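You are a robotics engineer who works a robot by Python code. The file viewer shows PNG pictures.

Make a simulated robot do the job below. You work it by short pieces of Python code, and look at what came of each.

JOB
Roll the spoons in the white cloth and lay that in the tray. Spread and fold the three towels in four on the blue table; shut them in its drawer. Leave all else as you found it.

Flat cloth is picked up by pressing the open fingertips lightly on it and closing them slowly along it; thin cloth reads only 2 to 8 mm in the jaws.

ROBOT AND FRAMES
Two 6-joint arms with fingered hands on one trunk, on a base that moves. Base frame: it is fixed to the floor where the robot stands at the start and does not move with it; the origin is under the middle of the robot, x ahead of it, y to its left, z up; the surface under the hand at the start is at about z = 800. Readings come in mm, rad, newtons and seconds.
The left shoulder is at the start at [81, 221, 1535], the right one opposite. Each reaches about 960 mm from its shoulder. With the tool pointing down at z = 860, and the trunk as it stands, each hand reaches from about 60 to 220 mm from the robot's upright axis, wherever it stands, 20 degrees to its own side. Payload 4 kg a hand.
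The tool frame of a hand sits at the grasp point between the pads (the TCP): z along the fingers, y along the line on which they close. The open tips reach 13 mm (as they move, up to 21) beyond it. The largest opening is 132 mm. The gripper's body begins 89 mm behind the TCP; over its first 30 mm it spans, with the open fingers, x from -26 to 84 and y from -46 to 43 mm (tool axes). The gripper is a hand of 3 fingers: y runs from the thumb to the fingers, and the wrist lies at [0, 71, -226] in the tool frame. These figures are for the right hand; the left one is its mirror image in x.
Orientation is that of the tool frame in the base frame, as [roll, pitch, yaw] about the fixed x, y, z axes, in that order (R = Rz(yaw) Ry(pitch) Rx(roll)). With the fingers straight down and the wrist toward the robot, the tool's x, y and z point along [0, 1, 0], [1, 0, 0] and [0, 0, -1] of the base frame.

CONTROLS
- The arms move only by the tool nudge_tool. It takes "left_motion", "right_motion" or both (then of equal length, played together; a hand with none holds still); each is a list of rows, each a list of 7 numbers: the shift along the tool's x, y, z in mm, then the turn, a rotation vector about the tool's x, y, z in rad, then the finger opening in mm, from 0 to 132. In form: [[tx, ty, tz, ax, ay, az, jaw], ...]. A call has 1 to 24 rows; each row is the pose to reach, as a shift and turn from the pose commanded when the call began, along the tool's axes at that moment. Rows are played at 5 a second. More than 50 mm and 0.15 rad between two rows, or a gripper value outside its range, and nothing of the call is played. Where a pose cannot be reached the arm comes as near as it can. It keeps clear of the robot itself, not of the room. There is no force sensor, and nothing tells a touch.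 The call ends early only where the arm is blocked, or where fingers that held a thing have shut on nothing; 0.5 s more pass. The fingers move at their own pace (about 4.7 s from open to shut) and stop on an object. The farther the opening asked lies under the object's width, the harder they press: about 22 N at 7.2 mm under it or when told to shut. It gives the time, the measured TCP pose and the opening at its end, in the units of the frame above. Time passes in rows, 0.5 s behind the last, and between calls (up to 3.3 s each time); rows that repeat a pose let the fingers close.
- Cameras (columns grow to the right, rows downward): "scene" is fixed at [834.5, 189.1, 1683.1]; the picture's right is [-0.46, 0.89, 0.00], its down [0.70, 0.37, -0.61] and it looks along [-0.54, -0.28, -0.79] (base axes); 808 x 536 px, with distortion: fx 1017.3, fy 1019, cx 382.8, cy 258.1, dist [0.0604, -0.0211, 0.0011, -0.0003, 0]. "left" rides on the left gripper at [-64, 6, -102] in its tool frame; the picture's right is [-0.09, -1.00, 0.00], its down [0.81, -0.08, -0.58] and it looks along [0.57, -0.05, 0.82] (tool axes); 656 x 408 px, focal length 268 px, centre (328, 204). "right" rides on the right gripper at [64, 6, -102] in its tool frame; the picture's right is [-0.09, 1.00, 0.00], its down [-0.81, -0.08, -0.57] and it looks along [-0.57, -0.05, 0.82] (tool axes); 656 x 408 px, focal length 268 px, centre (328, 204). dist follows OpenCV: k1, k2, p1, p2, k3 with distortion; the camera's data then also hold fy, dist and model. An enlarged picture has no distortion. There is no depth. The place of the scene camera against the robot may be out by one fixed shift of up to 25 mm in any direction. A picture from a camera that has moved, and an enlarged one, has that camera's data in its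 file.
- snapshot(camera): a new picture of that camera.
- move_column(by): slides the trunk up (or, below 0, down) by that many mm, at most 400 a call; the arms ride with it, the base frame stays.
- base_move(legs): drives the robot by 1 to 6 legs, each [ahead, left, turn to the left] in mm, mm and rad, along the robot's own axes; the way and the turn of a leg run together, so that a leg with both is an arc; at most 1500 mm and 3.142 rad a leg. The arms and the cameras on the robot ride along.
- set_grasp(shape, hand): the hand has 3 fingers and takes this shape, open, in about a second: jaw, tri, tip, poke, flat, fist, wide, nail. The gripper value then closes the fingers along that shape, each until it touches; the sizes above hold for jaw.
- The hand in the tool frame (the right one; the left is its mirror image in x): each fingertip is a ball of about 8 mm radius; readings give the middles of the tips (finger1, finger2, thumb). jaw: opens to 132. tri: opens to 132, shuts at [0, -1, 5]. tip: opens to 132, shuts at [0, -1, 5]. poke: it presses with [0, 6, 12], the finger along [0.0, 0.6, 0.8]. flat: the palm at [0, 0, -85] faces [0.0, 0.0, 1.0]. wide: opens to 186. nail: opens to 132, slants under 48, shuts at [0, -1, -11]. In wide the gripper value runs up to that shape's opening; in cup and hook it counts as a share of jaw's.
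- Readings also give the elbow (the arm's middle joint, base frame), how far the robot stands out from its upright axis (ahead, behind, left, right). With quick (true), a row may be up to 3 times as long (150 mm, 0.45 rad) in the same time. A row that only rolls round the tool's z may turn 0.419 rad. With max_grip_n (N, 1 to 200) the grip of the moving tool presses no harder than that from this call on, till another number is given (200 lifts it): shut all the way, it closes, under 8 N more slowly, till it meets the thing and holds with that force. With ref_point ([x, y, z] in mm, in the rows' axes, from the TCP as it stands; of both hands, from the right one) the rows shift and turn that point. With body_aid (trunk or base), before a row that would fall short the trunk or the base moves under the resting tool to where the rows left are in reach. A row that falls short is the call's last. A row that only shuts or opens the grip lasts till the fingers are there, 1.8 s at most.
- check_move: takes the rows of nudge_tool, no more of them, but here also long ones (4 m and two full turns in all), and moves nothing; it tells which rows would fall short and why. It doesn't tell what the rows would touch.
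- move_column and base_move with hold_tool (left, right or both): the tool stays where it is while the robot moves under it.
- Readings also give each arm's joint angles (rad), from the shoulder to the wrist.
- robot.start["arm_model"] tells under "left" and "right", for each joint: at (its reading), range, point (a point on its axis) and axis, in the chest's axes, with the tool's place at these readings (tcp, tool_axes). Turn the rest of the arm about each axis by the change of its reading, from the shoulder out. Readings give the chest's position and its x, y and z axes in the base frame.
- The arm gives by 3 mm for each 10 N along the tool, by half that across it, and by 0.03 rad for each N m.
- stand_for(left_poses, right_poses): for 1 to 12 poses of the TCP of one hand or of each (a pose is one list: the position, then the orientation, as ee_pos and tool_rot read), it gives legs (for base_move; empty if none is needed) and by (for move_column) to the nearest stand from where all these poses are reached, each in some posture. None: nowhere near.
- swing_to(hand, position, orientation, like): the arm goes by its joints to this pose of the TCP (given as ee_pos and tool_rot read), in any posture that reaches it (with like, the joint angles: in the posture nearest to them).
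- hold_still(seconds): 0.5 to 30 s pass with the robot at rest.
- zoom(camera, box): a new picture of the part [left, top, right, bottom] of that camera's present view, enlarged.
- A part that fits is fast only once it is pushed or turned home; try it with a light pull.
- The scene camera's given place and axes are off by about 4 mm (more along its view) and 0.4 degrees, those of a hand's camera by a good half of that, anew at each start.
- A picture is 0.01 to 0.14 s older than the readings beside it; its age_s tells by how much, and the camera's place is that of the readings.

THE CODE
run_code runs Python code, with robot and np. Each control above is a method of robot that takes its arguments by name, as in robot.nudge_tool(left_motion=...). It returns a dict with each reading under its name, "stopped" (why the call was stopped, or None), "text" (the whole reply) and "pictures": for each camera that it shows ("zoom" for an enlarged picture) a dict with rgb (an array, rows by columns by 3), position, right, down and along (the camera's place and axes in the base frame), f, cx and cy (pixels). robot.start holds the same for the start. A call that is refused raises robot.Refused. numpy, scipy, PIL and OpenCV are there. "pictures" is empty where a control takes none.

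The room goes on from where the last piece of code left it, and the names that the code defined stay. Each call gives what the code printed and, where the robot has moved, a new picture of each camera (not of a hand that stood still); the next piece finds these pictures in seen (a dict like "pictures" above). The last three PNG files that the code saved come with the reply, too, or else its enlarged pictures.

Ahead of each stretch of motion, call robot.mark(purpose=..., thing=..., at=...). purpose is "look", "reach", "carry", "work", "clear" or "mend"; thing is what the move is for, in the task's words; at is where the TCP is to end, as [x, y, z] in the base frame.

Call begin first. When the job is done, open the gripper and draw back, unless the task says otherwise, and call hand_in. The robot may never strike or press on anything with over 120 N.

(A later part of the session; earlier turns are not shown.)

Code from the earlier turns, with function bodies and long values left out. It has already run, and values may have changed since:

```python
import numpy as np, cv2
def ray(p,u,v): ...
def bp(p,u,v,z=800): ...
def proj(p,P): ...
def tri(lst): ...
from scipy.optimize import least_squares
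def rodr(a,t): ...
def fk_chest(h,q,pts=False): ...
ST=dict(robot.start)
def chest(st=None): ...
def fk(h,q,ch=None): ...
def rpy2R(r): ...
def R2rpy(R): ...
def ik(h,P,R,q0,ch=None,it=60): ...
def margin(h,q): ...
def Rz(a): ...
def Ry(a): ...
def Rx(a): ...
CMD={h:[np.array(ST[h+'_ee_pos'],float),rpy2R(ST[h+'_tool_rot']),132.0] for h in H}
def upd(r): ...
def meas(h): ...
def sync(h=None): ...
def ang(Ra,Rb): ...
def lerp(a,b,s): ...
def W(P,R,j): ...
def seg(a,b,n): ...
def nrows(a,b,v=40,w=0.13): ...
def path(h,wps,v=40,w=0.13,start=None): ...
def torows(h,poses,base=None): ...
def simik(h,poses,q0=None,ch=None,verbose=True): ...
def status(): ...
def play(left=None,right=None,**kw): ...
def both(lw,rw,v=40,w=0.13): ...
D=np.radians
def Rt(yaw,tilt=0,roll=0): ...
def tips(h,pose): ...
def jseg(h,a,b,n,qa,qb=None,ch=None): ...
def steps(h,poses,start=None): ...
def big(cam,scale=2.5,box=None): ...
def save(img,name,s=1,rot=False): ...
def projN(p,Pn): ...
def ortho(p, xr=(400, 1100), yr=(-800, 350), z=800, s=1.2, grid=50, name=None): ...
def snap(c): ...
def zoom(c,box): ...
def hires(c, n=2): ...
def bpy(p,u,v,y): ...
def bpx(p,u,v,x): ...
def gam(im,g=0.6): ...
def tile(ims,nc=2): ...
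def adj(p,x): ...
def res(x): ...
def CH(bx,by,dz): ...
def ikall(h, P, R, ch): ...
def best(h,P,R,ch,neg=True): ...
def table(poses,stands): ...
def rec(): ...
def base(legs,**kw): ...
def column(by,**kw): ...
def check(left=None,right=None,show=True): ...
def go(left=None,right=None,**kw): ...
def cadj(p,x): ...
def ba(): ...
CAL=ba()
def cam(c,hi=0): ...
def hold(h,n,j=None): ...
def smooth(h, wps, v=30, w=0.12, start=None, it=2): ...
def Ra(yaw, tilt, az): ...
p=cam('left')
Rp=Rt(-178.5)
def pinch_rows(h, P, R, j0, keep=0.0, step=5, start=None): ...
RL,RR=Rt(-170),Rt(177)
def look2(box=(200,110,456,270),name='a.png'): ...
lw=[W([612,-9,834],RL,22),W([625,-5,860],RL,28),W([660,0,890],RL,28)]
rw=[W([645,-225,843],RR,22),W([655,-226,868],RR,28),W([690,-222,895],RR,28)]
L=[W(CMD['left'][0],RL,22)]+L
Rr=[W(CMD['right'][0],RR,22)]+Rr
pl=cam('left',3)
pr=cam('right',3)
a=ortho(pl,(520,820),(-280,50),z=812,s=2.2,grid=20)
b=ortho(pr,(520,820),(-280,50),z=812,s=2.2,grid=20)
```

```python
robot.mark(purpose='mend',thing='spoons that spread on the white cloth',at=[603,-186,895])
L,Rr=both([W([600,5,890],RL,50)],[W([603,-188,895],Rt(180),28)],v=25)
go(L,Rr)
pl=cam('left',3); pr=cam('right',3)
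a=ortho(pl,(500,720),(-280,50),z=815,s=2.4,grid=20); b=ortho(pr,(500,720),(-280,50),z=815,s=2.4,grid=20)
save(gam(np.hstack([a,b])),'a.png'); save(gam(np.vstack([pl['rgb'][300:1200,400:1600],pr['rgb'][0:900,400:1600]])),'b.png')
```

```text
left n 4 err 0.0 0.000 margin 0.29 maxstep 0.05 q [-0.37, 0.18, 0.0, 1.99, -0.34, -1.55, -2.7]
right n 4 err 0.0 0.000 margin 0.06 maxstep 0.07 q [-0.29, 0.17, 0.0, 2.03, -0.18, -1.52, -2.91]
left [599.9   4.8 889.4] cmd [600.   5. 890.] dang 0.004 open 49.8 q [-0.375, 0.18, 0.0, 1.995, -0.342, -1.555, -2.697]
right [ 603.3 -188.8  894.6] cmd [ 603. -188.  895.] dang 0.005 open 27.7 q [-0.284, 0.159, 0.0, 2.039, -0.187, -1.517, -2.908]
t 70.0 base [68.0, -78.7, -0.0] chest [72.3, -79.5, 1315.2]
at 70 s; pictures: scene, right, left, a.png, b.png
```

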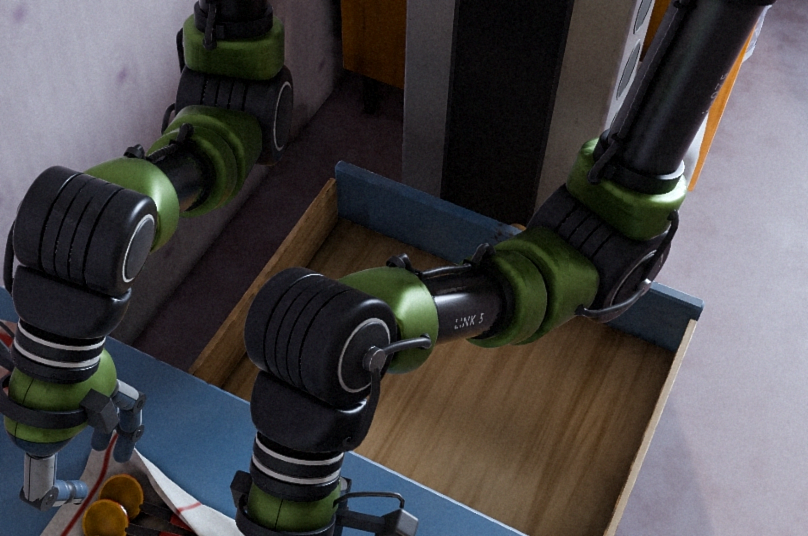

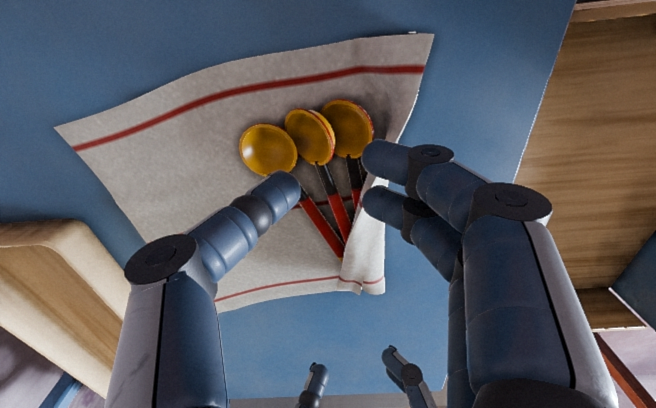

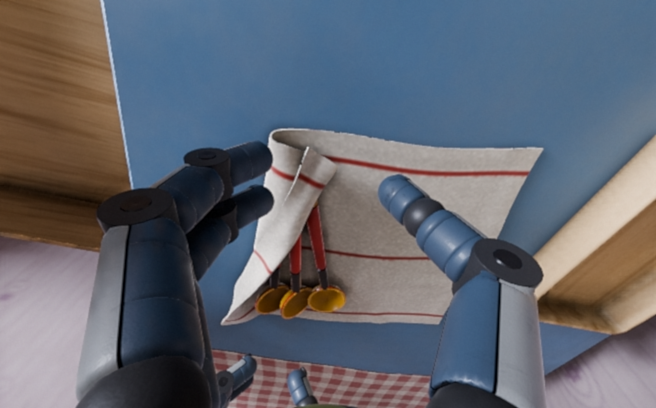

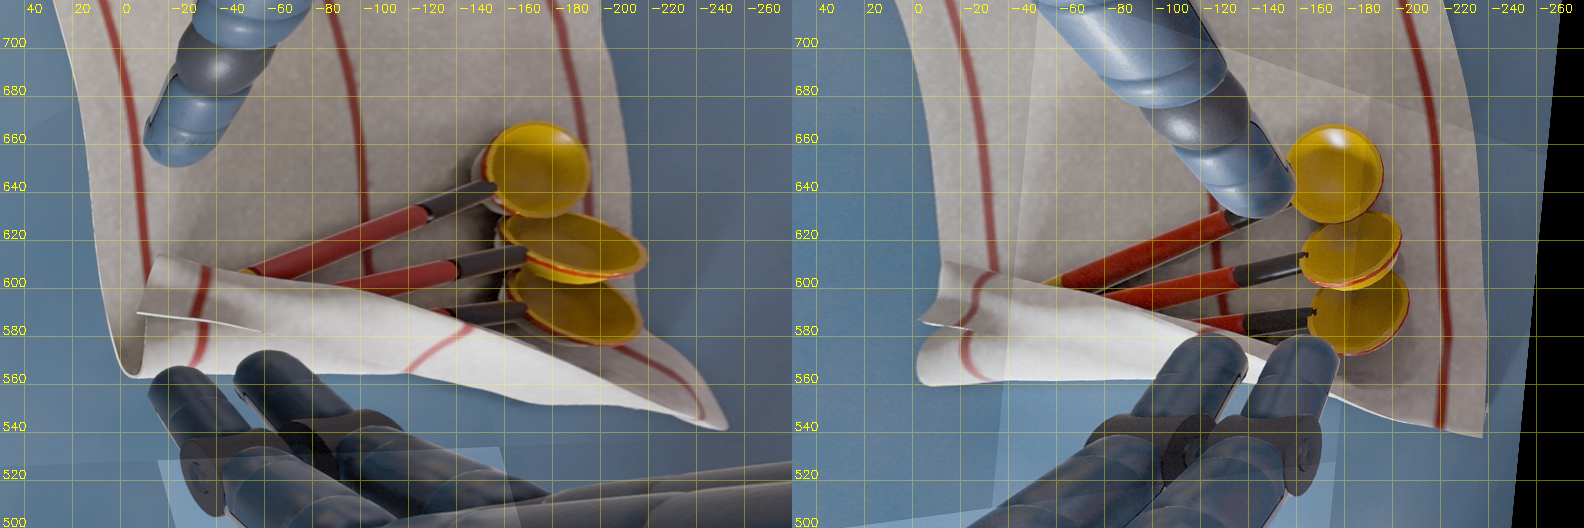

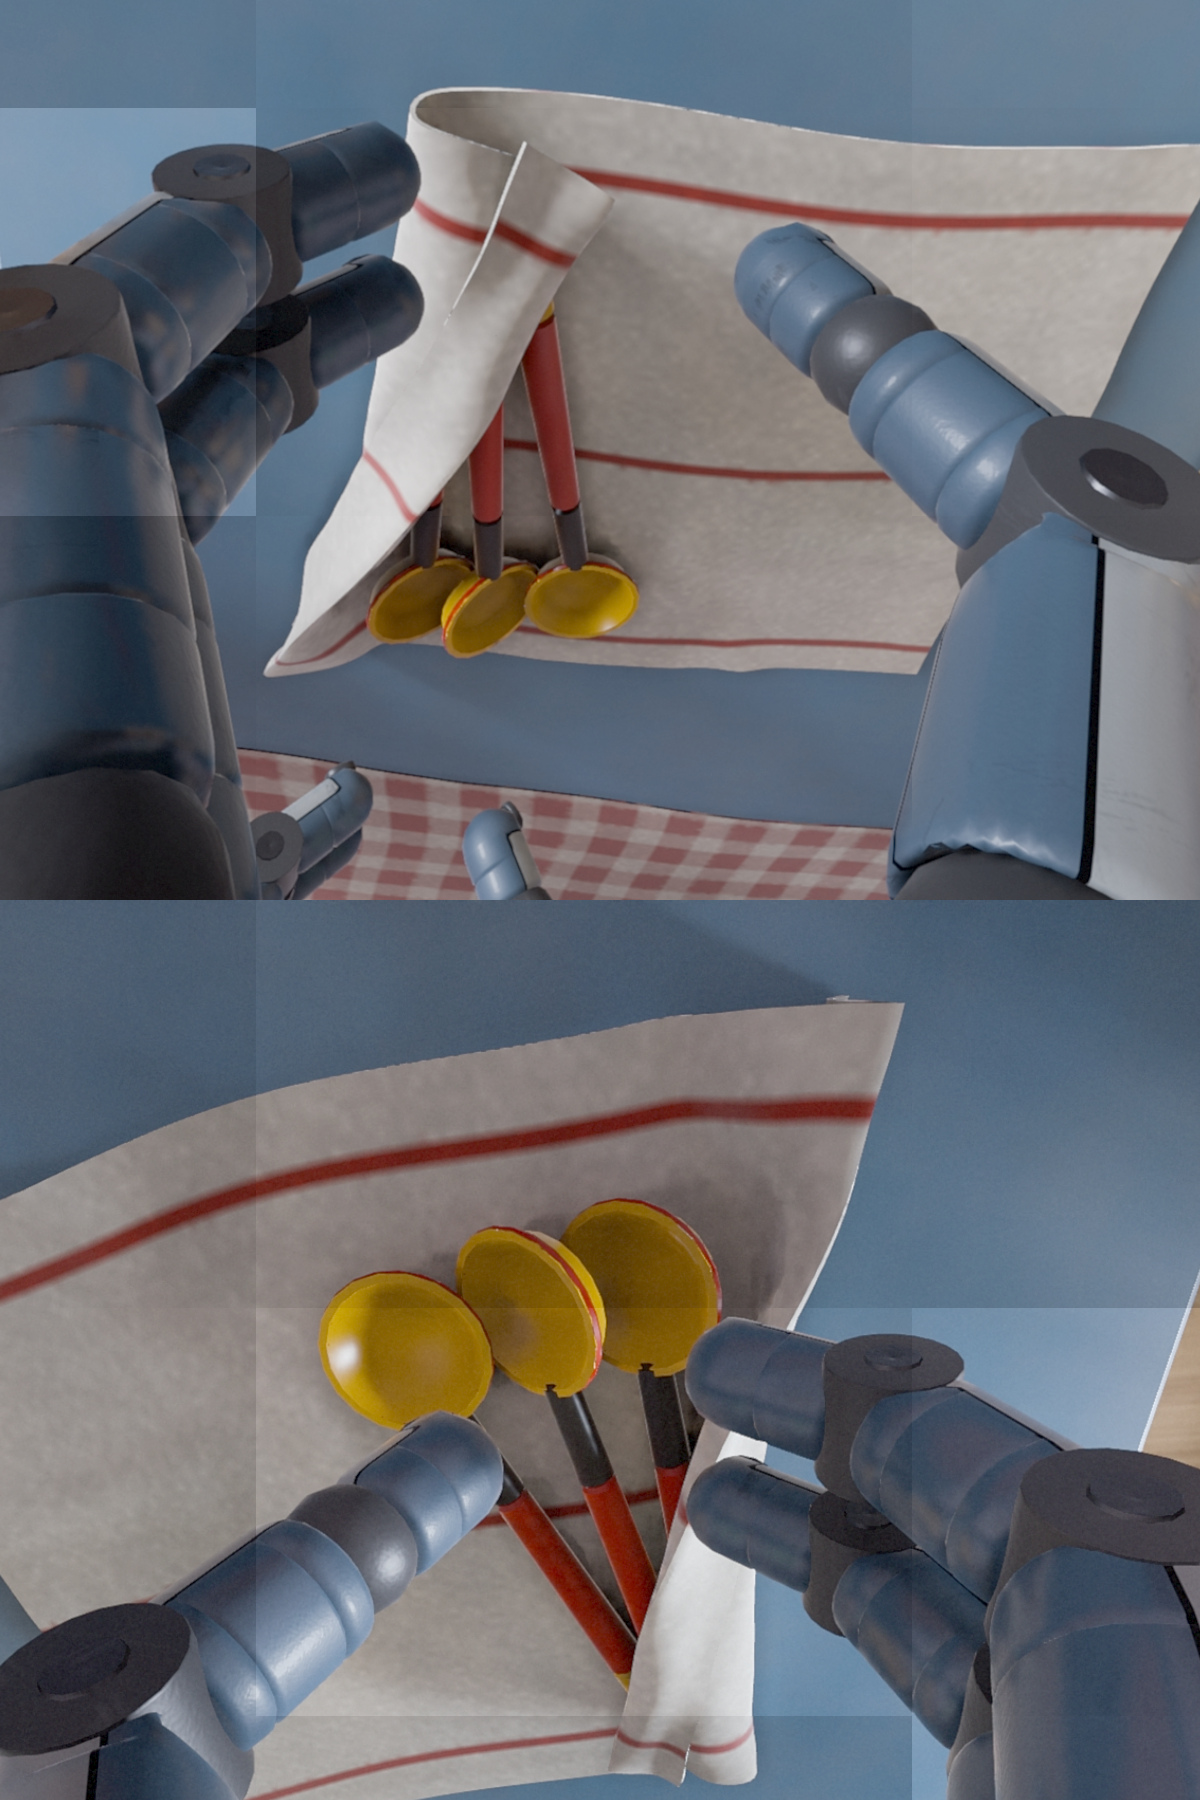

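```python
def circ(x,Rr=20.3,n=180):
    nrm=np.array([x[3],x[4],1.]); nrm/=np.linalg.norm(nrm); a=np.cross([0,1,0],nrm); a/=np.linalg.norm(a); b=np.cross(nrm,a)
    t=np.linspace(0,2*np.pi,n); return x[:3]+Rr*(np.cos(t)[:,None]*a+np.sin(t)[:,None]*b)
def fitcirc(obs,x0,Rr=20.3):
    def res(x):
        C=circ(x,Rr,720); r=[]
        for p,pts in obs:
            u,v=projN(p,C); d=np.linalg.norm(x[:3]-p['position'])/p['f']
            r+=[np.hypot(u-a,v-b).min()*d for a,b in pts]
        return np.array(r)
    o=least_squares(res,x0,diff_step=None,x_scale=[1,1,1,.05,.05],method='lm') ; return o.x,np.sqrt(np.mean(o.fun**2))
from scipy.optimize import minimize
def fitc(obs,x0,Rr=20.3):
    def f(x):
        C=circ(x*[1,1,1,.05,.05],Rr,360); r=[]
        for p,pts in obs:
            u,v=projN(p,C); d=np.linalg.norm(x[:3]-p['position'])/p['f']
            r+=[np.hypot(u-a,v-b).min()*d for a,b in pts]
        return np.mean(np.array(r)**2)
    x0=np.array(x0)/[1,1,1,.05,.05]
    o=minimize(f,x0,method='Nelder-Mead',options=dict(initial_simplex=np.vstack([x0,x0+3*np.eye(5)]),maxiter=1500,xatol=.02,fatol=1e-4)); x=o.x*[1,1,1,.05,.05]
    print(x[:3],'tilt x %.0f y %.0f'%(np.degrees(np.arctan(x[3])),np.degrees(np.arctan(x[4]))),'rms %.2f'%o.fun**.5); return x
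oR=lambda pts:(pr,[(a+400,b-900) for a,b in pts]); oL=lambda pts:(pl,[(a+400,b+300) for a,b in pts])
b2=fitc([oR([(490,1228),(458,1280),(480,1335),(520,1378),(565,1396),(596,1360),(590,1310),(560,1262),(525,1233)]),oL([(455,655),(447,630),(464,597),(500,572),(530,568),(538,580),(520,622),(490,647)])],[615,-183,820,1,0])
b3=fitc([oR([(320,1340),(345,1292),(390,1272),(450,1290),(490,1345),(485,1400),(345,1395)]),oL([(524,605),(540,577),(580,566),(625,575),(637,598),(615,630),(575,639),(540,630)])],[648,-176,818,0,0])
b1=fitc([oR([(565,1235),(615,1200),(670,1213),(708,1260),(716,1310),(680,1368),(620,1368)]),oL([(370,615),(385,585),(420,566),(460,562),(380,638),(410,641),(438,628)])],[590,-185,820,.5,0])
print('ridge corner',tri([(pl,265+400,673+300),(pr,903+400,1003-900)]),'stripe',tri([(pl,279+400,664+300),(pr,873+400,1108-900)]),'mid stripe',bp(pl,412+400,520+300,830))
print('free corner',bp(pr,828+400,999-900,802))
print('left fold corner',tri([(pl,614+400,198+300),(pr,608+400,1770-900)]),'left free corner',tri([(pl,525+400,143+300),(pr,683+400,1785-900)]))
print('b/r 3',tri([(pl,565+400,511+300),(pr,512+400,1498-900)]),'b/r 2',tri([(pl,487+400,521+300),(pr,597+400,1485-900)]),'r/y 3',tri([(pl,540+400,322+300),(pr,626+400,1672-900)]))
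```

```text
[ 618.2 -184.4  817.9] tilt x 38 y 9 rms 0.97
[ 648.4 -175.   814.5] tilt x 2 y 3 rms 1.06
[ 593.  -186.9  816.8] tilt x 29 y 4 rms 0.99
ridge corner (array([ 541.8, -238. ,  822.7]), [np.float64(1.4426271712239067), np.float64(1.442627171224025)]) stripe (array([ 547.3, -222. ,  827.7]), [np.float64(1.8126074208644019), np.float64(1.8126074208643066)]) mid stripe [ 584. -128.  830.]
free corner [ 548.8 -238.5  802. ]
left fold corner (array([612.8, -14.8, 815.9]), [np.float64(1.40199250340339), np.float64(1.401992503403374)]) left free corner (array([587.7,  -6.2, 817.5]), [np.float64(2.2531756588897727), np.float64(2.253175658889779)])
b/r 3 (array([ 630.4, -130.4,  812.8]), [np.float64(1.7227324613780979), np.float64(1.7227324613780755)]) b/r 2 (array([ 606.2, -136.1,  818.2]), [np.float64(1.3519068759673725), np.float64(1.3519068759670707)]) r/y 3 (array([604.1, -58.9, 811.8]), [np.float64(2.0518274592160934), np.float64(2.0518274592162147)])
at 70 s; pictures: none, as the robot has not moved
```

```python
def frame(c,n,hd):
    n=np.array(n,float); n/=np.linalg.norm(n); h=np.array([np.cos(D(hd)),np.sin(D(hd)),0]); h[2]=-(h@n)/n[2]; h/=np.linalg.norm(h)
    T=np.eye(4); T[:3,:3]=np.array([h,np.cross(n,h),n]).T; T[:3,3]=c; return T
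def frame2(c,hd,pitch,roll):
    T=np.eye(4); T[:3,:3]=Rz(D(hd))@Ry(D(pitch))@Rx(D(roll)); T[:3,3]=c; return T
def T4(P,R): T=np.eye(4); T[:3,:3]=R; T[:3,3]=P; return T
def carry(S0,G0,S1,j=0):
    T=S1@np.linalg.inv(S0)@G0; return W(T[:3,3],T[:3,:3],j)
S0=frame2([618.2,-184.4,817.9],104,0.5,38); print(S0[:3,2]/S0[2,2],b2[3:])
for yaw in (180,184):
    RG=Ra(yaw,-12,yaw-180); cs=S0[:3,3]+S0[:3,2]*7.7
    PG=cs+np.array([-20.5*np.cos(D(yaw-180)),-20.5*np.sin(D(yaw-180)),3.5]); G0=T4(PG,RG)
    A=path('right',[W(PG+[0,0,16],RG,13)],v=20); A+=path('right',[W(PG,RG,13)],v=6,start=A[-1])
    B=smooth('right',[carry(S0,G0,frame2([616,-185,834],104,1,30)),carry(S0,G0,frame2([632,-180,838],104.5,3,18)),carry(S0,G0,frame2([648,-175.5,835],105,3,10)),carry(S0,G0,frame2([648,-175.5,828],105,3,9))],v=7,w=0.07,start=A[-1],it=1)
    print(PG,B[-1][0]); simik('right',A+B)
```

```text
[0.8 0.2 1. ] [0.8 0.2]
[ 602.3 -183.2  827.5] [ 629.4 -175.3  828.8]
right n 18 err 0.0 0.000 margin 0.09 maxstep 0.08 q [-0.29, -0.02, 0.0, 1.95, -0.19, -0.95, -2.84]
[ 602.3 -184.6  827.5] [ 629.5 -176.8  828.7]
right n 18 err 0.0 0.000 margin 0.03 maxstep 0.08 q [-0.28, -0.02, 0.0, 1.95, -0.15, -0.94, -2.93]
at 70 s; pictures: none, as the robot has not moved
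```

```python
go(None,A)
z=cadj(zoom('right',[220,90,440,230]),CAL['right']); zl=cadj(zoom('left',[220,240,380,340]),CAL['left'])
save(tile([gam(z['rgb']),gam(zl['rgb'],0.5)]),'a.png')
```

```text
right n 6 err 0.0 0.000 margin 0.03 maxstep 0.08 q [-0.26, 0.22, 0.0, 1.77, -0.09, -1.51, -2.97]
left [599.2   5.3 889.7] cmd [600.   5. 890.] dang 0.004 open 49.8 q [-0.375, 0.178, 0.0, 1.998, -0.342, -1.555, -2.697]
right [ 604.  -184.8  830.4] cmd [ 602.3 -184.6  827.5] dang 0.008 open 12.5 q [-0.26, 0.216, 0.0, 1.789, -0.094, -1.517, -2.967]
t 71.8 base [68.0, -78.7, -0.0] chest [71.9, -79.3, 1315.3]
at 72 s; pictures: scene, right, a.png
```

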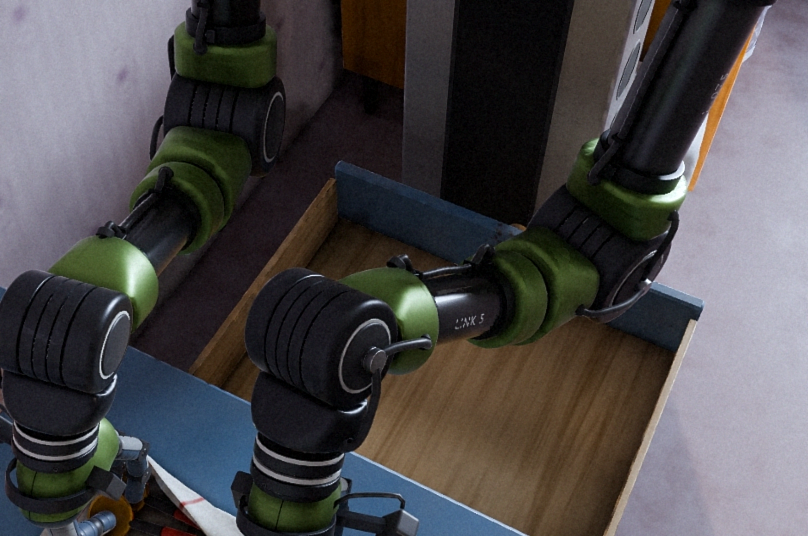

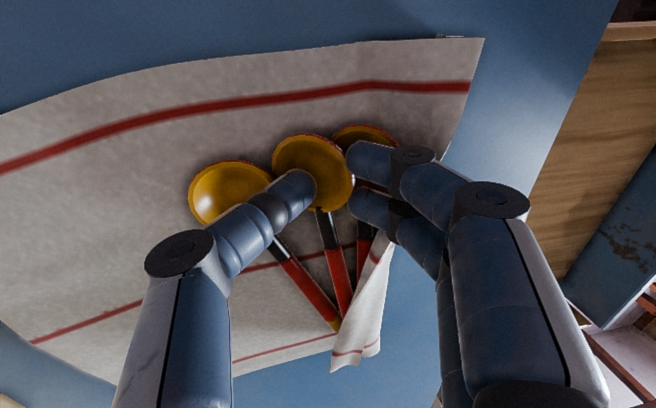

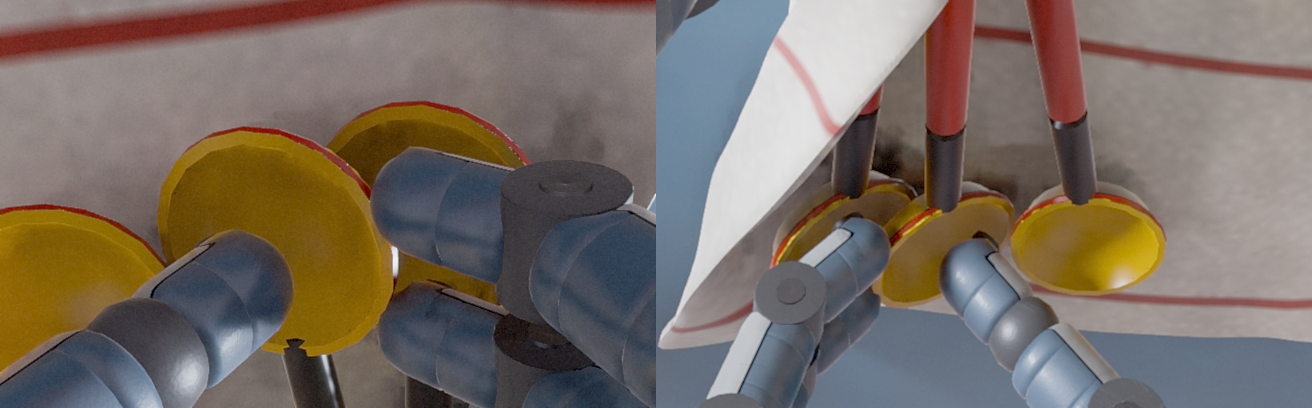

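```python
go(None,hold('right',1,0),max_grip_n=10); print(ST['right_fingertips'])
z=cadj(zoom('right',[220,90,440,230]),CAL['right']); zl=cadj(zoom('left',[220,240,380,340]),CAL['left'])
save(tile([gam(z['rgb']),gam(zl['rgb'],0.5)]),'a.png')
```

```text
right n 1 err 0.0 0.000 margin 0.03 maxstep 0.02 q [-0.26, 0.22, 0.0, 1.77, -0.09, -1.51, -2.97]
left [599.    5.3 889.9] cmd [600.   5. 890.] dang 0.004 open 49.8 q [-0.375, 0.178, 0.0, 1.998, -0.342, -1.557, -2.697]
right [ 603.7 -184.6  830.6] cmd [ 602.3 -184.6  827.5] dang 0.010 open 8.6 q [-0.26, 0.215, 0.0, 1.791, -0.094, -1.515, -2.965]
t 73.2 base [68.0, -78.7, -0.0] chest [71.6, -79.3, 1315.3]
[[11.6, 16.0, 4.1], [-11.9, 14.7, 4.9], [0.1, -6.3, 1.9]]
at 73 s; pictures: scene, right, a.png
```

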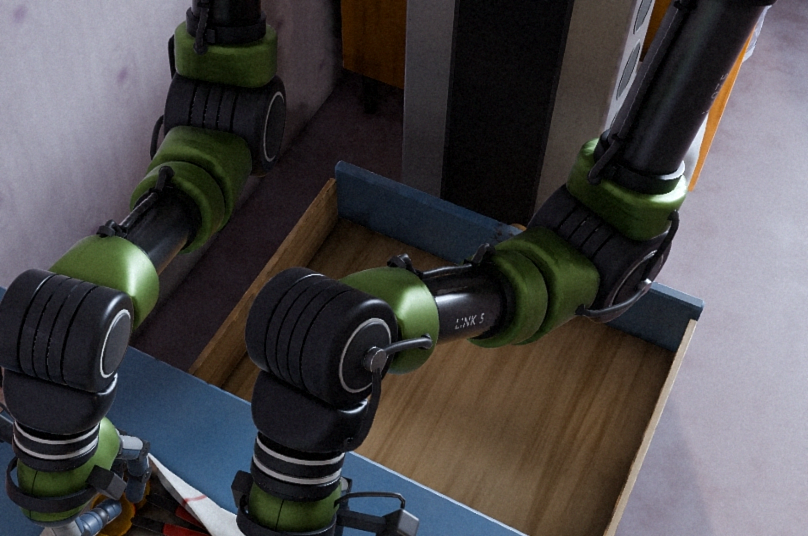

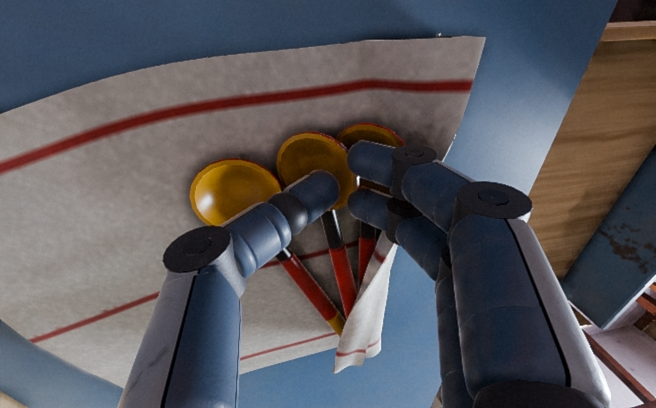

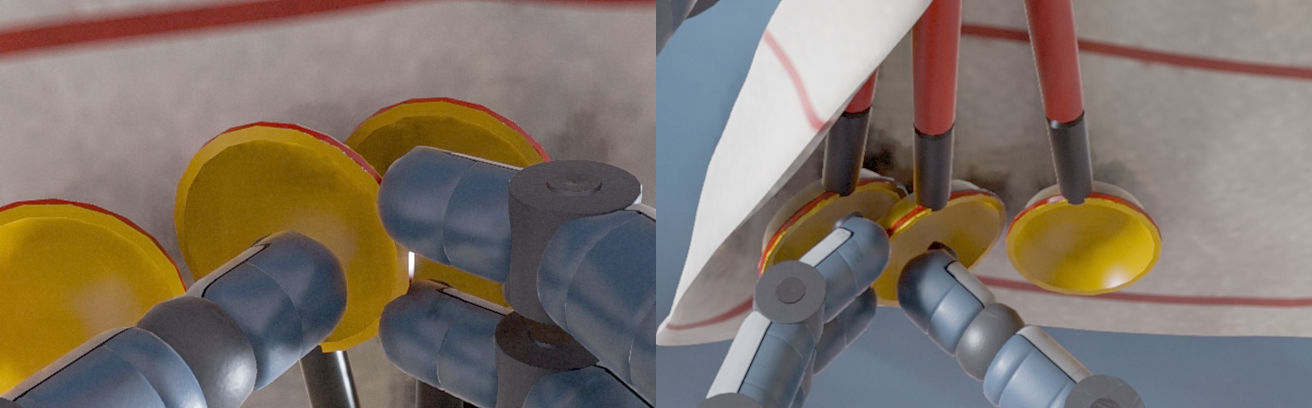

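```python
go(None,[W([604,-184.6,830],RG,0),W([605,-184.6,830.5],RG,0),W([605,-184.6,829.5],RG,0),W([604,-184.6,828.5],RG,0)],max_grip_n=14); print(ST['right_fingertips'])
z=cadj(zoom('right',[220,90,440,230]),CAL['right']); zl=cadj(zoom('left',[220,240,380,340]),CAL['left'])
save(tile([gam(z['rgb']),gam(zl['rgb'],0.5)]),'a.png')
```

```text
right n 4 err 0.0 0.000 margin 0.03 maxstep 0.02 q [-0.26, 0.23, 0.0, 1.77, -0.09, -1.51, -2.97]
STOPPED stopped in row 4 (right hand): the held thing left the tool; the commanded pose is now the measured one
t: 74.6
left_ee_pos: [599.4, 5.1, 889.8]
left_tool_rot: [3.14, 0.0, -1.393]
left_opening: 49.8
left_shape: jaw
left_fingertips: [[-11.8, 33.4, 4.1], [11.9, 33.1, 4.9], [0.0, -34.1, 4.2]]
left_joint angles: [-0.375, 0.178, 0.0, 1.998, -0.344, -1.557, -2.697]
left_elbow: [246.0, 104.0, 953.0]
right_ee_pos: [604.9, -184.8, 829.1]
right_tool_rot: [2.932, -0.002, -1.504]
right_opening: 0.0
right_shape: jaw
right_fingertips: [[12.2, 7.1, 4.9], [-12.6, 6.8, 6.4], [-0.1, -3.7, 3.1]]
right_joint angles: [-0.26, 0.22, 0.0, 1.78, -0.093, -1.517, -2.967]
right_elbow: [264.0, -270.0, 958.0]
right joints allow a turn about the tool's z of: [1.222, 0.0]
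trunk travel left (down, up): [-568.0, 272.0]
robot x, y, heading: [68.0, -78.7, -0.0]
stands out: [610.0, 290.0, 310.0, 310.0]
chest position: [72.2, -79.5, 1315.3]
chest axes: [[1.0, 0.0006, -0.0021], [-0.0006, 1.0, 0.0001], [0.0021, -0.0001, 1.0]]
stopped in row 4 (right hand): the held thing left the tool; the commanded pose is now the measured one
left [599.4   5.1 889.8] cmd [600.   5. 890.] dang 0.004 open 49.8 q [-0.375, 0.178, 0.0, 1.998, -0.344, -1.557, -2.697]
right [ 604.9 -184.8  829.1] cmd [ 604.  -184.6  828.5] dang 0.004 open 0.0 q [-0.26, 0.22, 0.0, 1.78, -0.093, -1.517, -2.967]
t 74.6 base [68.0, -78.7, -0.0] chest [72.2, -79.5, 1315.3]
[[12.2, 7.1, 4.9], [-12.6, 6.8, 6.4], [-0.1, -3.7, 3.1]]
at 75 s; pictures: scene, right, a.png
```

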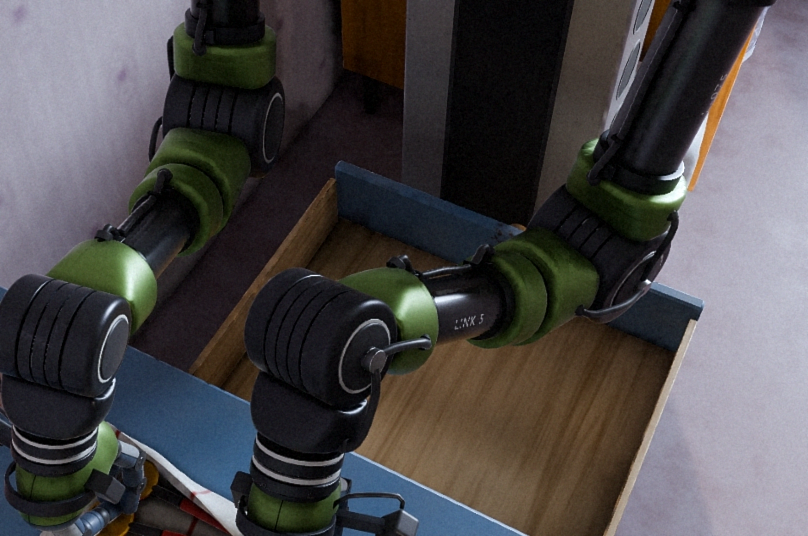

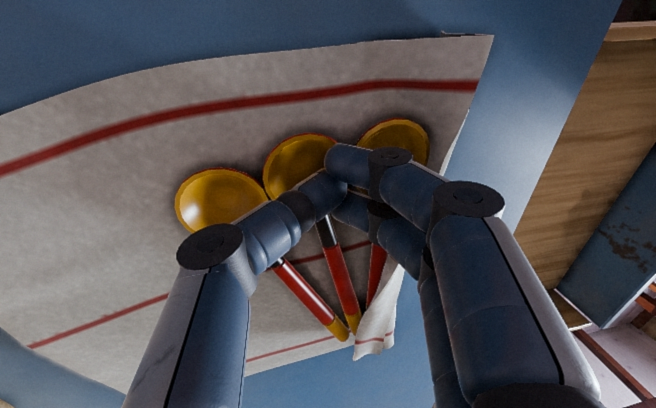

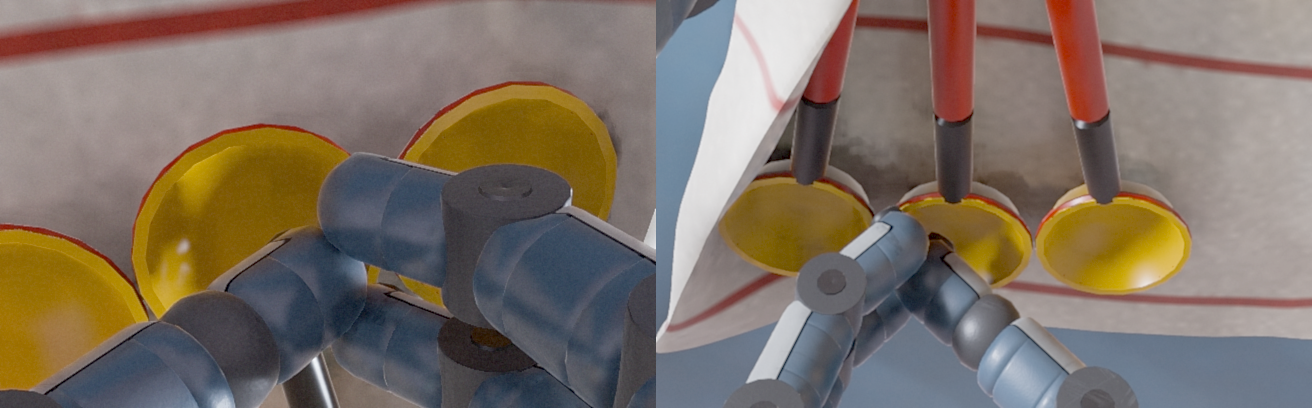

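```python
sync('right')
go(None,smooth('right',[W([603,-184,850],RG,10),W([580,-165,885],Rt(180),22)],v=20,it=1))
pl=cam('left',3); pr=cam('right',3)
a=ortho(pl,(500,720),(-280,50),z=812,s=2.4,grid=20); b=ortho(pr,(500,720),(-280,50),z=812,s=2.4,grid=20)
save(gam(np.hstack([a,b])),'a.png'); save(gam(np.vstack([pl['rgb'][300:1200,400:1600],pr['rgb'][0:900,400:1600]])),'b.png')
```

```text
right n 5 err 0.0 0.000 margin 0.03 maxstep 0.08 q [-0.36, 0.12, 0.0, 2.06, -0.23, -1.51, -2.85]
left [599.1   5.3 889.9] cmd [600.   5. 890.] dang 0.004 open 49.8 q [-0.374, 0.178, 0.0, 1.998, -0.342, -1.557, -2.697]
right [ 579.2 -165.1  885.1] cmd [ 580. -165.  885.] dang 0.004 open 23.0 q [-0.363, 0.11, 0.0, 2.07, -0.232, -1.511, -2.848]
t 76.4 base [68.0, -78.7, -0.0] chest [71.7, -79.4, 1315.2]
at 76 s; pictures: scene, right, a.png, b.png
```

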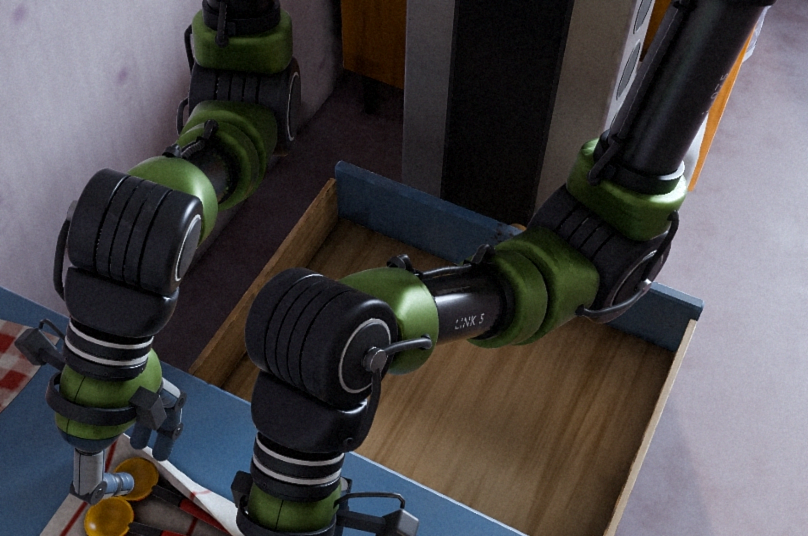

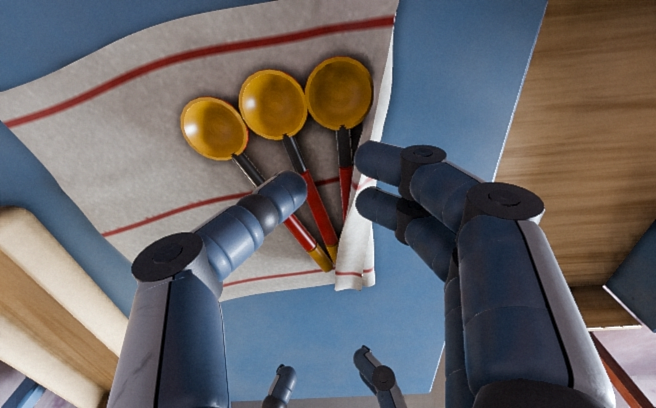

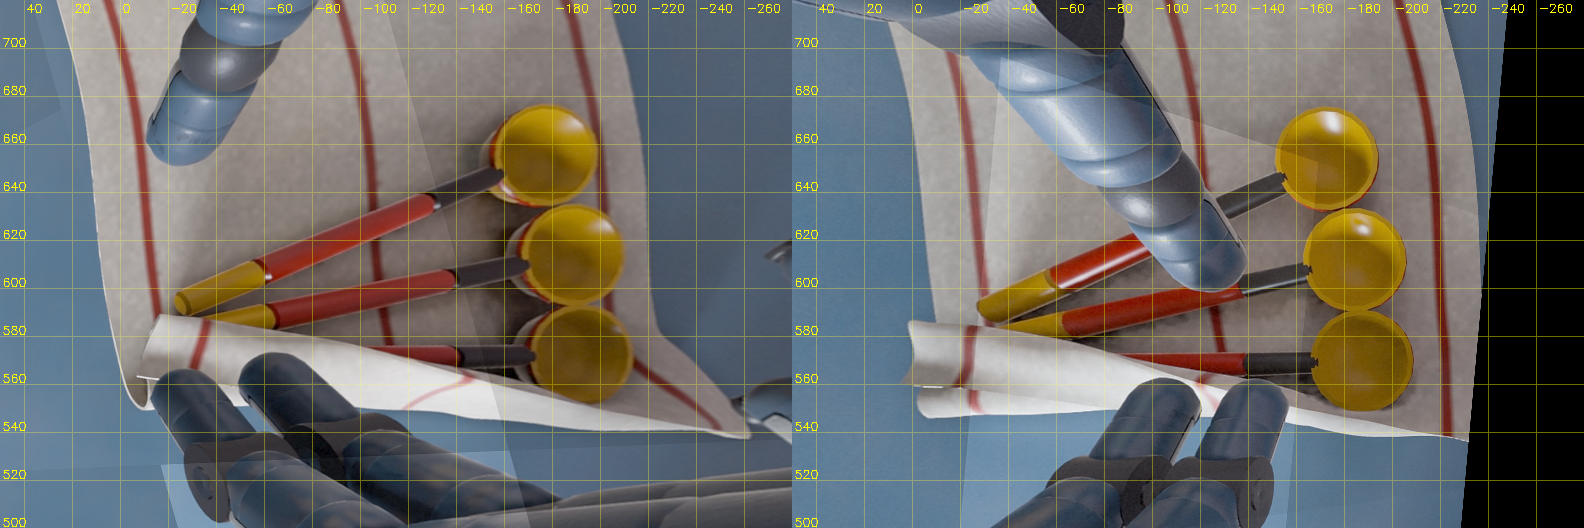

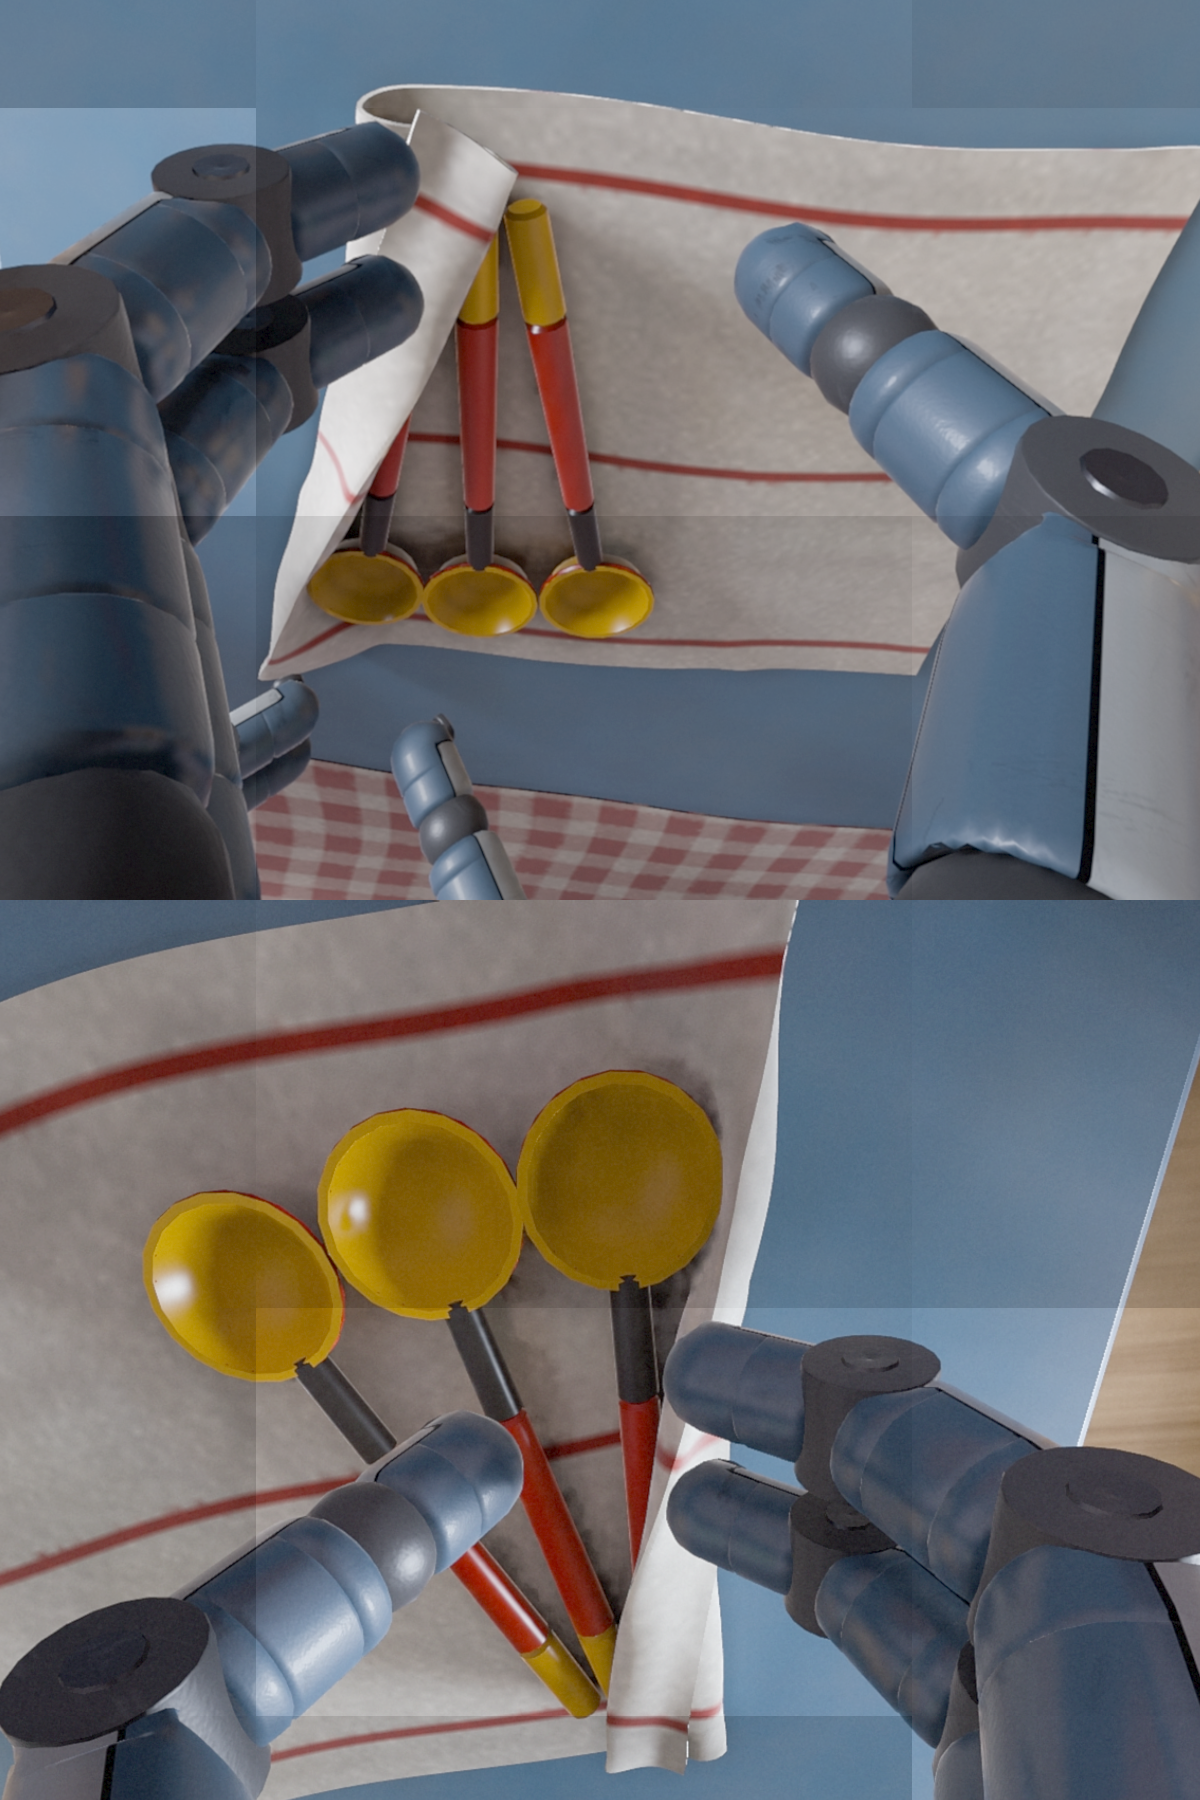

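```python
print('b/r 3',bp(pl,581+400,511+300,812.5),'r/y 3',tri([(pl,546+400,329+300),(pr,532+400,1643-900)]),'neck3',tri([(pl,590+400,566+300),(pr,303+400,1365-900)]))
print('neck2',tri([(pl,478+400,568+300),(pr,458+400,1307-900)]),'b/r 2',tri([(pl,481+400,511+300),(pr,507+400,1416-900)]),'r/y 2',tri([(pl,477+400,324+300),(pr,597+400,1636-900)]))
print('neck1',tri([(pl,372+400,553+300),(pr,629+400,1280-900)]),'b/r 1',tri([(pl,381+400,497+300),(pr,639+400,1402-900)]))
for dz in (-60,-90,-120,-150):
    s=''
    for P,R in (([631,-120,818],Ra(-157,-12,23)),([640,-110,850],Ra(-80,10,-27)),([640,-105,850],Ra(-30,22,-27)),([630,-100,845],Ra(0,18,0)),([625,-98,826],Ra(12.5,12,12.5))):
        q=best('left',P,R,CH(68,-79.5,dz)); s+=' --  ' if q is None else ' %.2f'%margin('left',q)
    print(dz,s)
```

```text
b/r 3 [ 636.9 -130.   812.5] r/y 3 (array([605.9, -60.6, 811.9]), [np.float64(1.7884870226463139), np.float64(1.7884870226463148)]) neck3 (array([ 646.3, -155.1,  813.5]), [np.float64(0.8107077235291984), np.float64(0.8107077235291852)])
neck2 (array([ 608.2, -165.9,  814.2]), [np.float64(1.1902374760686751), np.float64(1.1902374760687895)]) b/r 2 (array([ 602.5, -137.6,  813.3]), [np.float64(2.21833152987582), np.float64(2.2183315298758832)]) r/y 2 (array([586.6, -63.2, 813.2]), [np.float64(2.103174322486484), np.float64(2.1031743224865114)])
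neck1 (array([ 570.8, -168.6,  813.8]), [np.float64(1.7969256966958973), np.float64(1.7969256966959732)]) b/r 1 (array([ 570.2, -139.2,  814.2]), [np.float64(1.8362665718067663), np.float64(1.8362665718069366)])
-60  0.85 0.27 0.20 0.20 0.26
-90  0.81 0.18 0.11 0.10 0.15
-120  0.72 0.10 0.02 0.01 0.06
-150  0.63 0.02 --   --   --
at 76 s; pictures: none, as the robot has not moved
```

```python
robot.mark(purpose='mend',thing='far spoon, to turn it end for end',at=[633,-120,818])
RG=Ra(-156.9,-12,23)
L,Rr=both([W([633,-105,880],RG,16),W([633.2,-119.9,845],RG,16)],[W([590,-350,890],Rt(165),28),W([590,-360,890],Rt(165),28)],v=35)
go(L,Rr); column(130,hold_tool='left'); CMD['left'][2]=16; CMD['right'][2]=28
p=cam('left',2); save(gam(ortho(p,(560,700),(-220,0),z=812,s=4,grid=20)),'a.png'); status()
```

```text
left n 8 err 0.0 0.000 margin 0.31 maxstep 0.08 q [-0.53, 0.47, 0.0, 1.45, -0.39, -1.61, -2.29]
right n 8 err 1.5 0.017 margin 0.00 maxstep 0.08 q [0.11, 0.1, 0.0, 2.09, -0.1, -1.5, -3.0]
BAD right [np.float64(1.5177893342374653), np.float64(0.016695796439448404), np.float64(0.0), np.float64(0.07536197302957603)] [np.float64(30.889588321417772), np.float64(0.043633231299858286)]
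Traceback (most recent call last):
  File "code46", line 5, in <module>
    go(L,Rr); column(130,hold_tool='left'); CMD['left'][2]=16; CMD['right'][2]=28
    ~~^^^^^^
  File "code15", line 17, in go
    assert check(left,right)
           ~~~~~^^^^^^^^^^^^
AssertionError
at 76 s; pictures: none, as the robot has not moved
```

```python
L,Rr=both([W([633,-105,880],RG,16),W([633.2,-119.9,845],RG,16)],[W([570,-340,875],Rt(150),28),W([570,-345,865],Rt(150),28)],v=35)
go(L,Rr); column(130,hold_tool='left'); CMD['left'][2]=16; CMD['right'][2]=28
p=cam('left',2); save(gam(ortho(p,(560,700),(-220,0),z=812,s=4,grid=20)),'a.png'); status()
```

```text
left n 8 err 0.0 0.000 margin 0.31 maxstep 0.08 q [-0.53, 0.47, 0.0, 1.45, -0.39, -1.61, -2.29]
right n 8 err 0.0 0.000 margin 0.18 maxstep 0.07 q [0.03, 0.03, 0.0, 2.09, -0.31, -1.5, -2.72]
left [ 632.4 -120.3  844.4] cmd [ 633.2 -119.9  845. ] dang 0.006 open 14.8 q [-0.531, 0.463, 0.0, 1.468, -0.387, -1.623, -2.286]
right [ 570.  -345.4  864.3] cmd [ 570. -345.  865.] dang 0.006 open 28.1 q [0.03, 0.023, 0.0, 2.11, -0.307, -1.494, -2.724]
t 78.7 base [68.0, -78.7, -0.0] chest [72.5, -80.3, 1315.2]
column None [72.8, -80.4, 1445.3]
left [ 633.2 -119.8  844.3] cmd [ 633.2 -119.8  844.3] dang 0.000 open 15.0 q [-0.529, 0.438, 0.0, 1.124, -0.405, -1.283, -2.147]
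right [ 570.6 -345.7  993.9] cmd [ 570.6 -345.7  993.9] dang 0.000 open 28.1 q [0.03, 0.023, 0.0, 2.108, -0.307, -1.494, -2.726]
t 81.2 base [68.0, -78.7, -0.0] chest [72.8, -80.4, 1445.3]
at 81 s; pictures: scene, right, left, a.png
```

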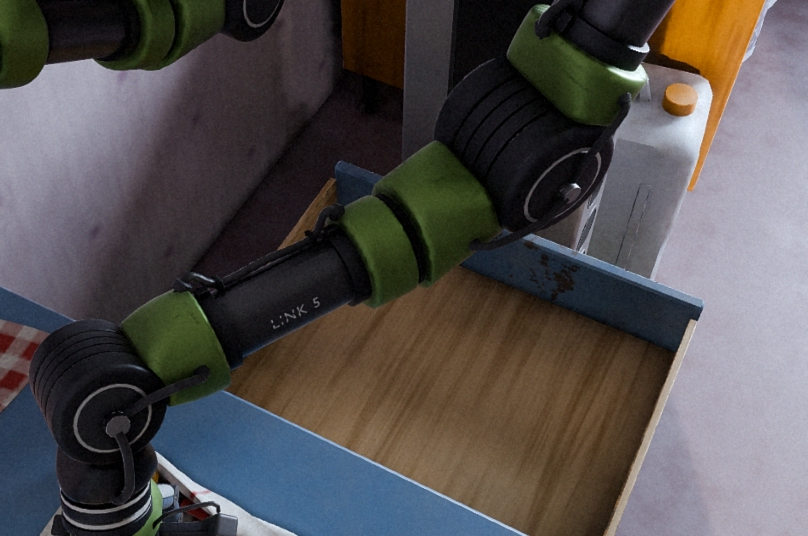

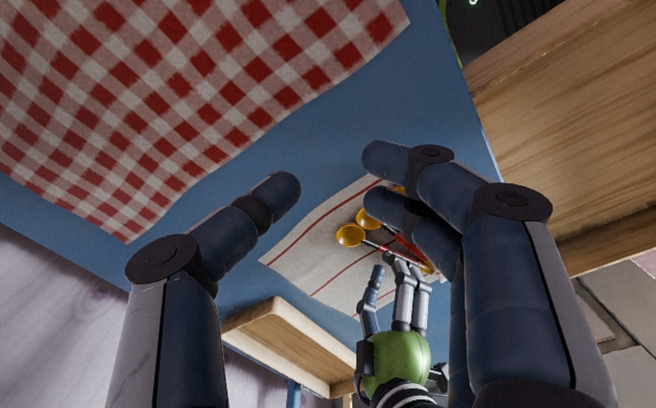

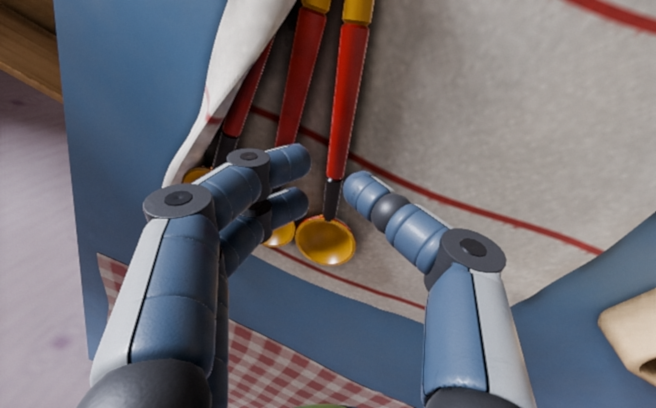

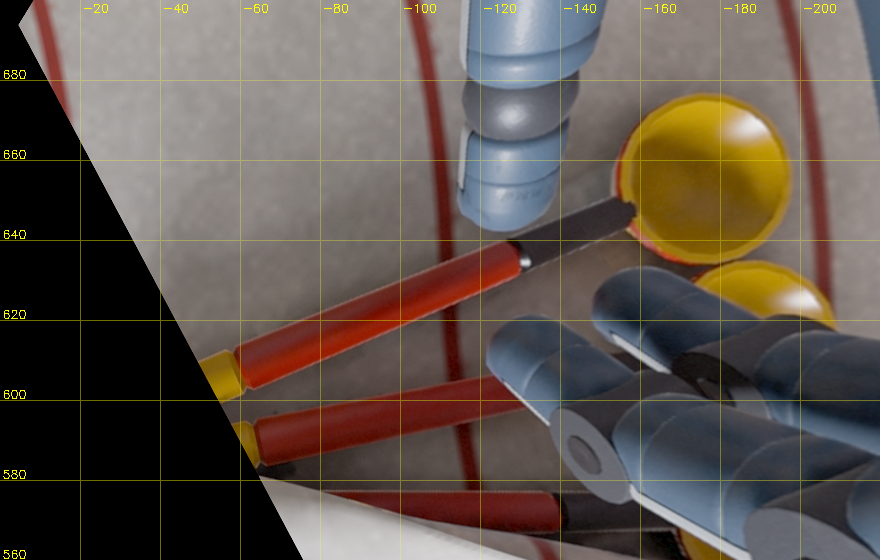

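```python
RG=Ra(-158,-12,22)
L=path('left',[W([632,-117.6,817.5],RG,16)],v=9)+[W([632,-117.6,817.5],RG,0)]
go(L,max_grip_n=10); print(ST['left_fingertips'])
assert 6<ST['left_opening']<13
Rp=Ra(11.3,12,11.3); Pp=np.array([623.2,-101.8,821])-4.5*Rp[:,2]
L=path('left',[W([634,-117,832],RG,0)],v=8); L+=smooth('left',[W([650,-112,858],Ra(-140,-6,20),0),W([665,-105,866],Ra(-80,8,-27),0),W([655,-103,860],Ra(-30,20,-27),0),W([635,-102,850],Ra(2,16,0),0),W(Pp+[2,0,12],Rp,0)],v=25,w=0.14,start=L[-1],it=1)
print(check(L),Pp)
ends=[ (p[0]+p[1]@np.array([-93,0,4.5])).round().tolist() for p in L]; print(ends[::2]); print([(p[0]+p[1]@np.array([62,0,4.5])).round().tolist() for p in L][::2])
```

```text
left n 4 err 0.0 0.000 margin 0.76 maxstep 0.04 q [-0.52, 0.45, 0.0, 1.02, -0.41, -1.19, -2.13]
left [ 631.4 -117.6  817.5] cmd [ 632.  -117.6  817.5] dang 0.000 open 4.8 q [-0.527, 0.438, 0.0, 1.045, -0.412, -1.197, -2.135]
right [ 570.5 -345.8  994.1] cmd [ 570.6 -345.7  993.9] dang 0.000 open 28.1 q [0.03, 0.023, 0.0, 2.108, -0.307, -1.494, -2.726]
t 83.0 base [68.0, -78.7, -0.0] chest [72.7, -80.4, 1445.1]
[[-12.8, 10.1, 5.0], [11.6, 9.2, 4.9], [0.3, -12.0, 4.5]]
Traceback (most recent call last):
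  File "code48", line 5, in <module>
    assert 6<ST['left_opening']<13
           ^^^^^^^^^^^^^^^^^^^^^^^
AssertionError
at 83 s; pictures: scene, left
```

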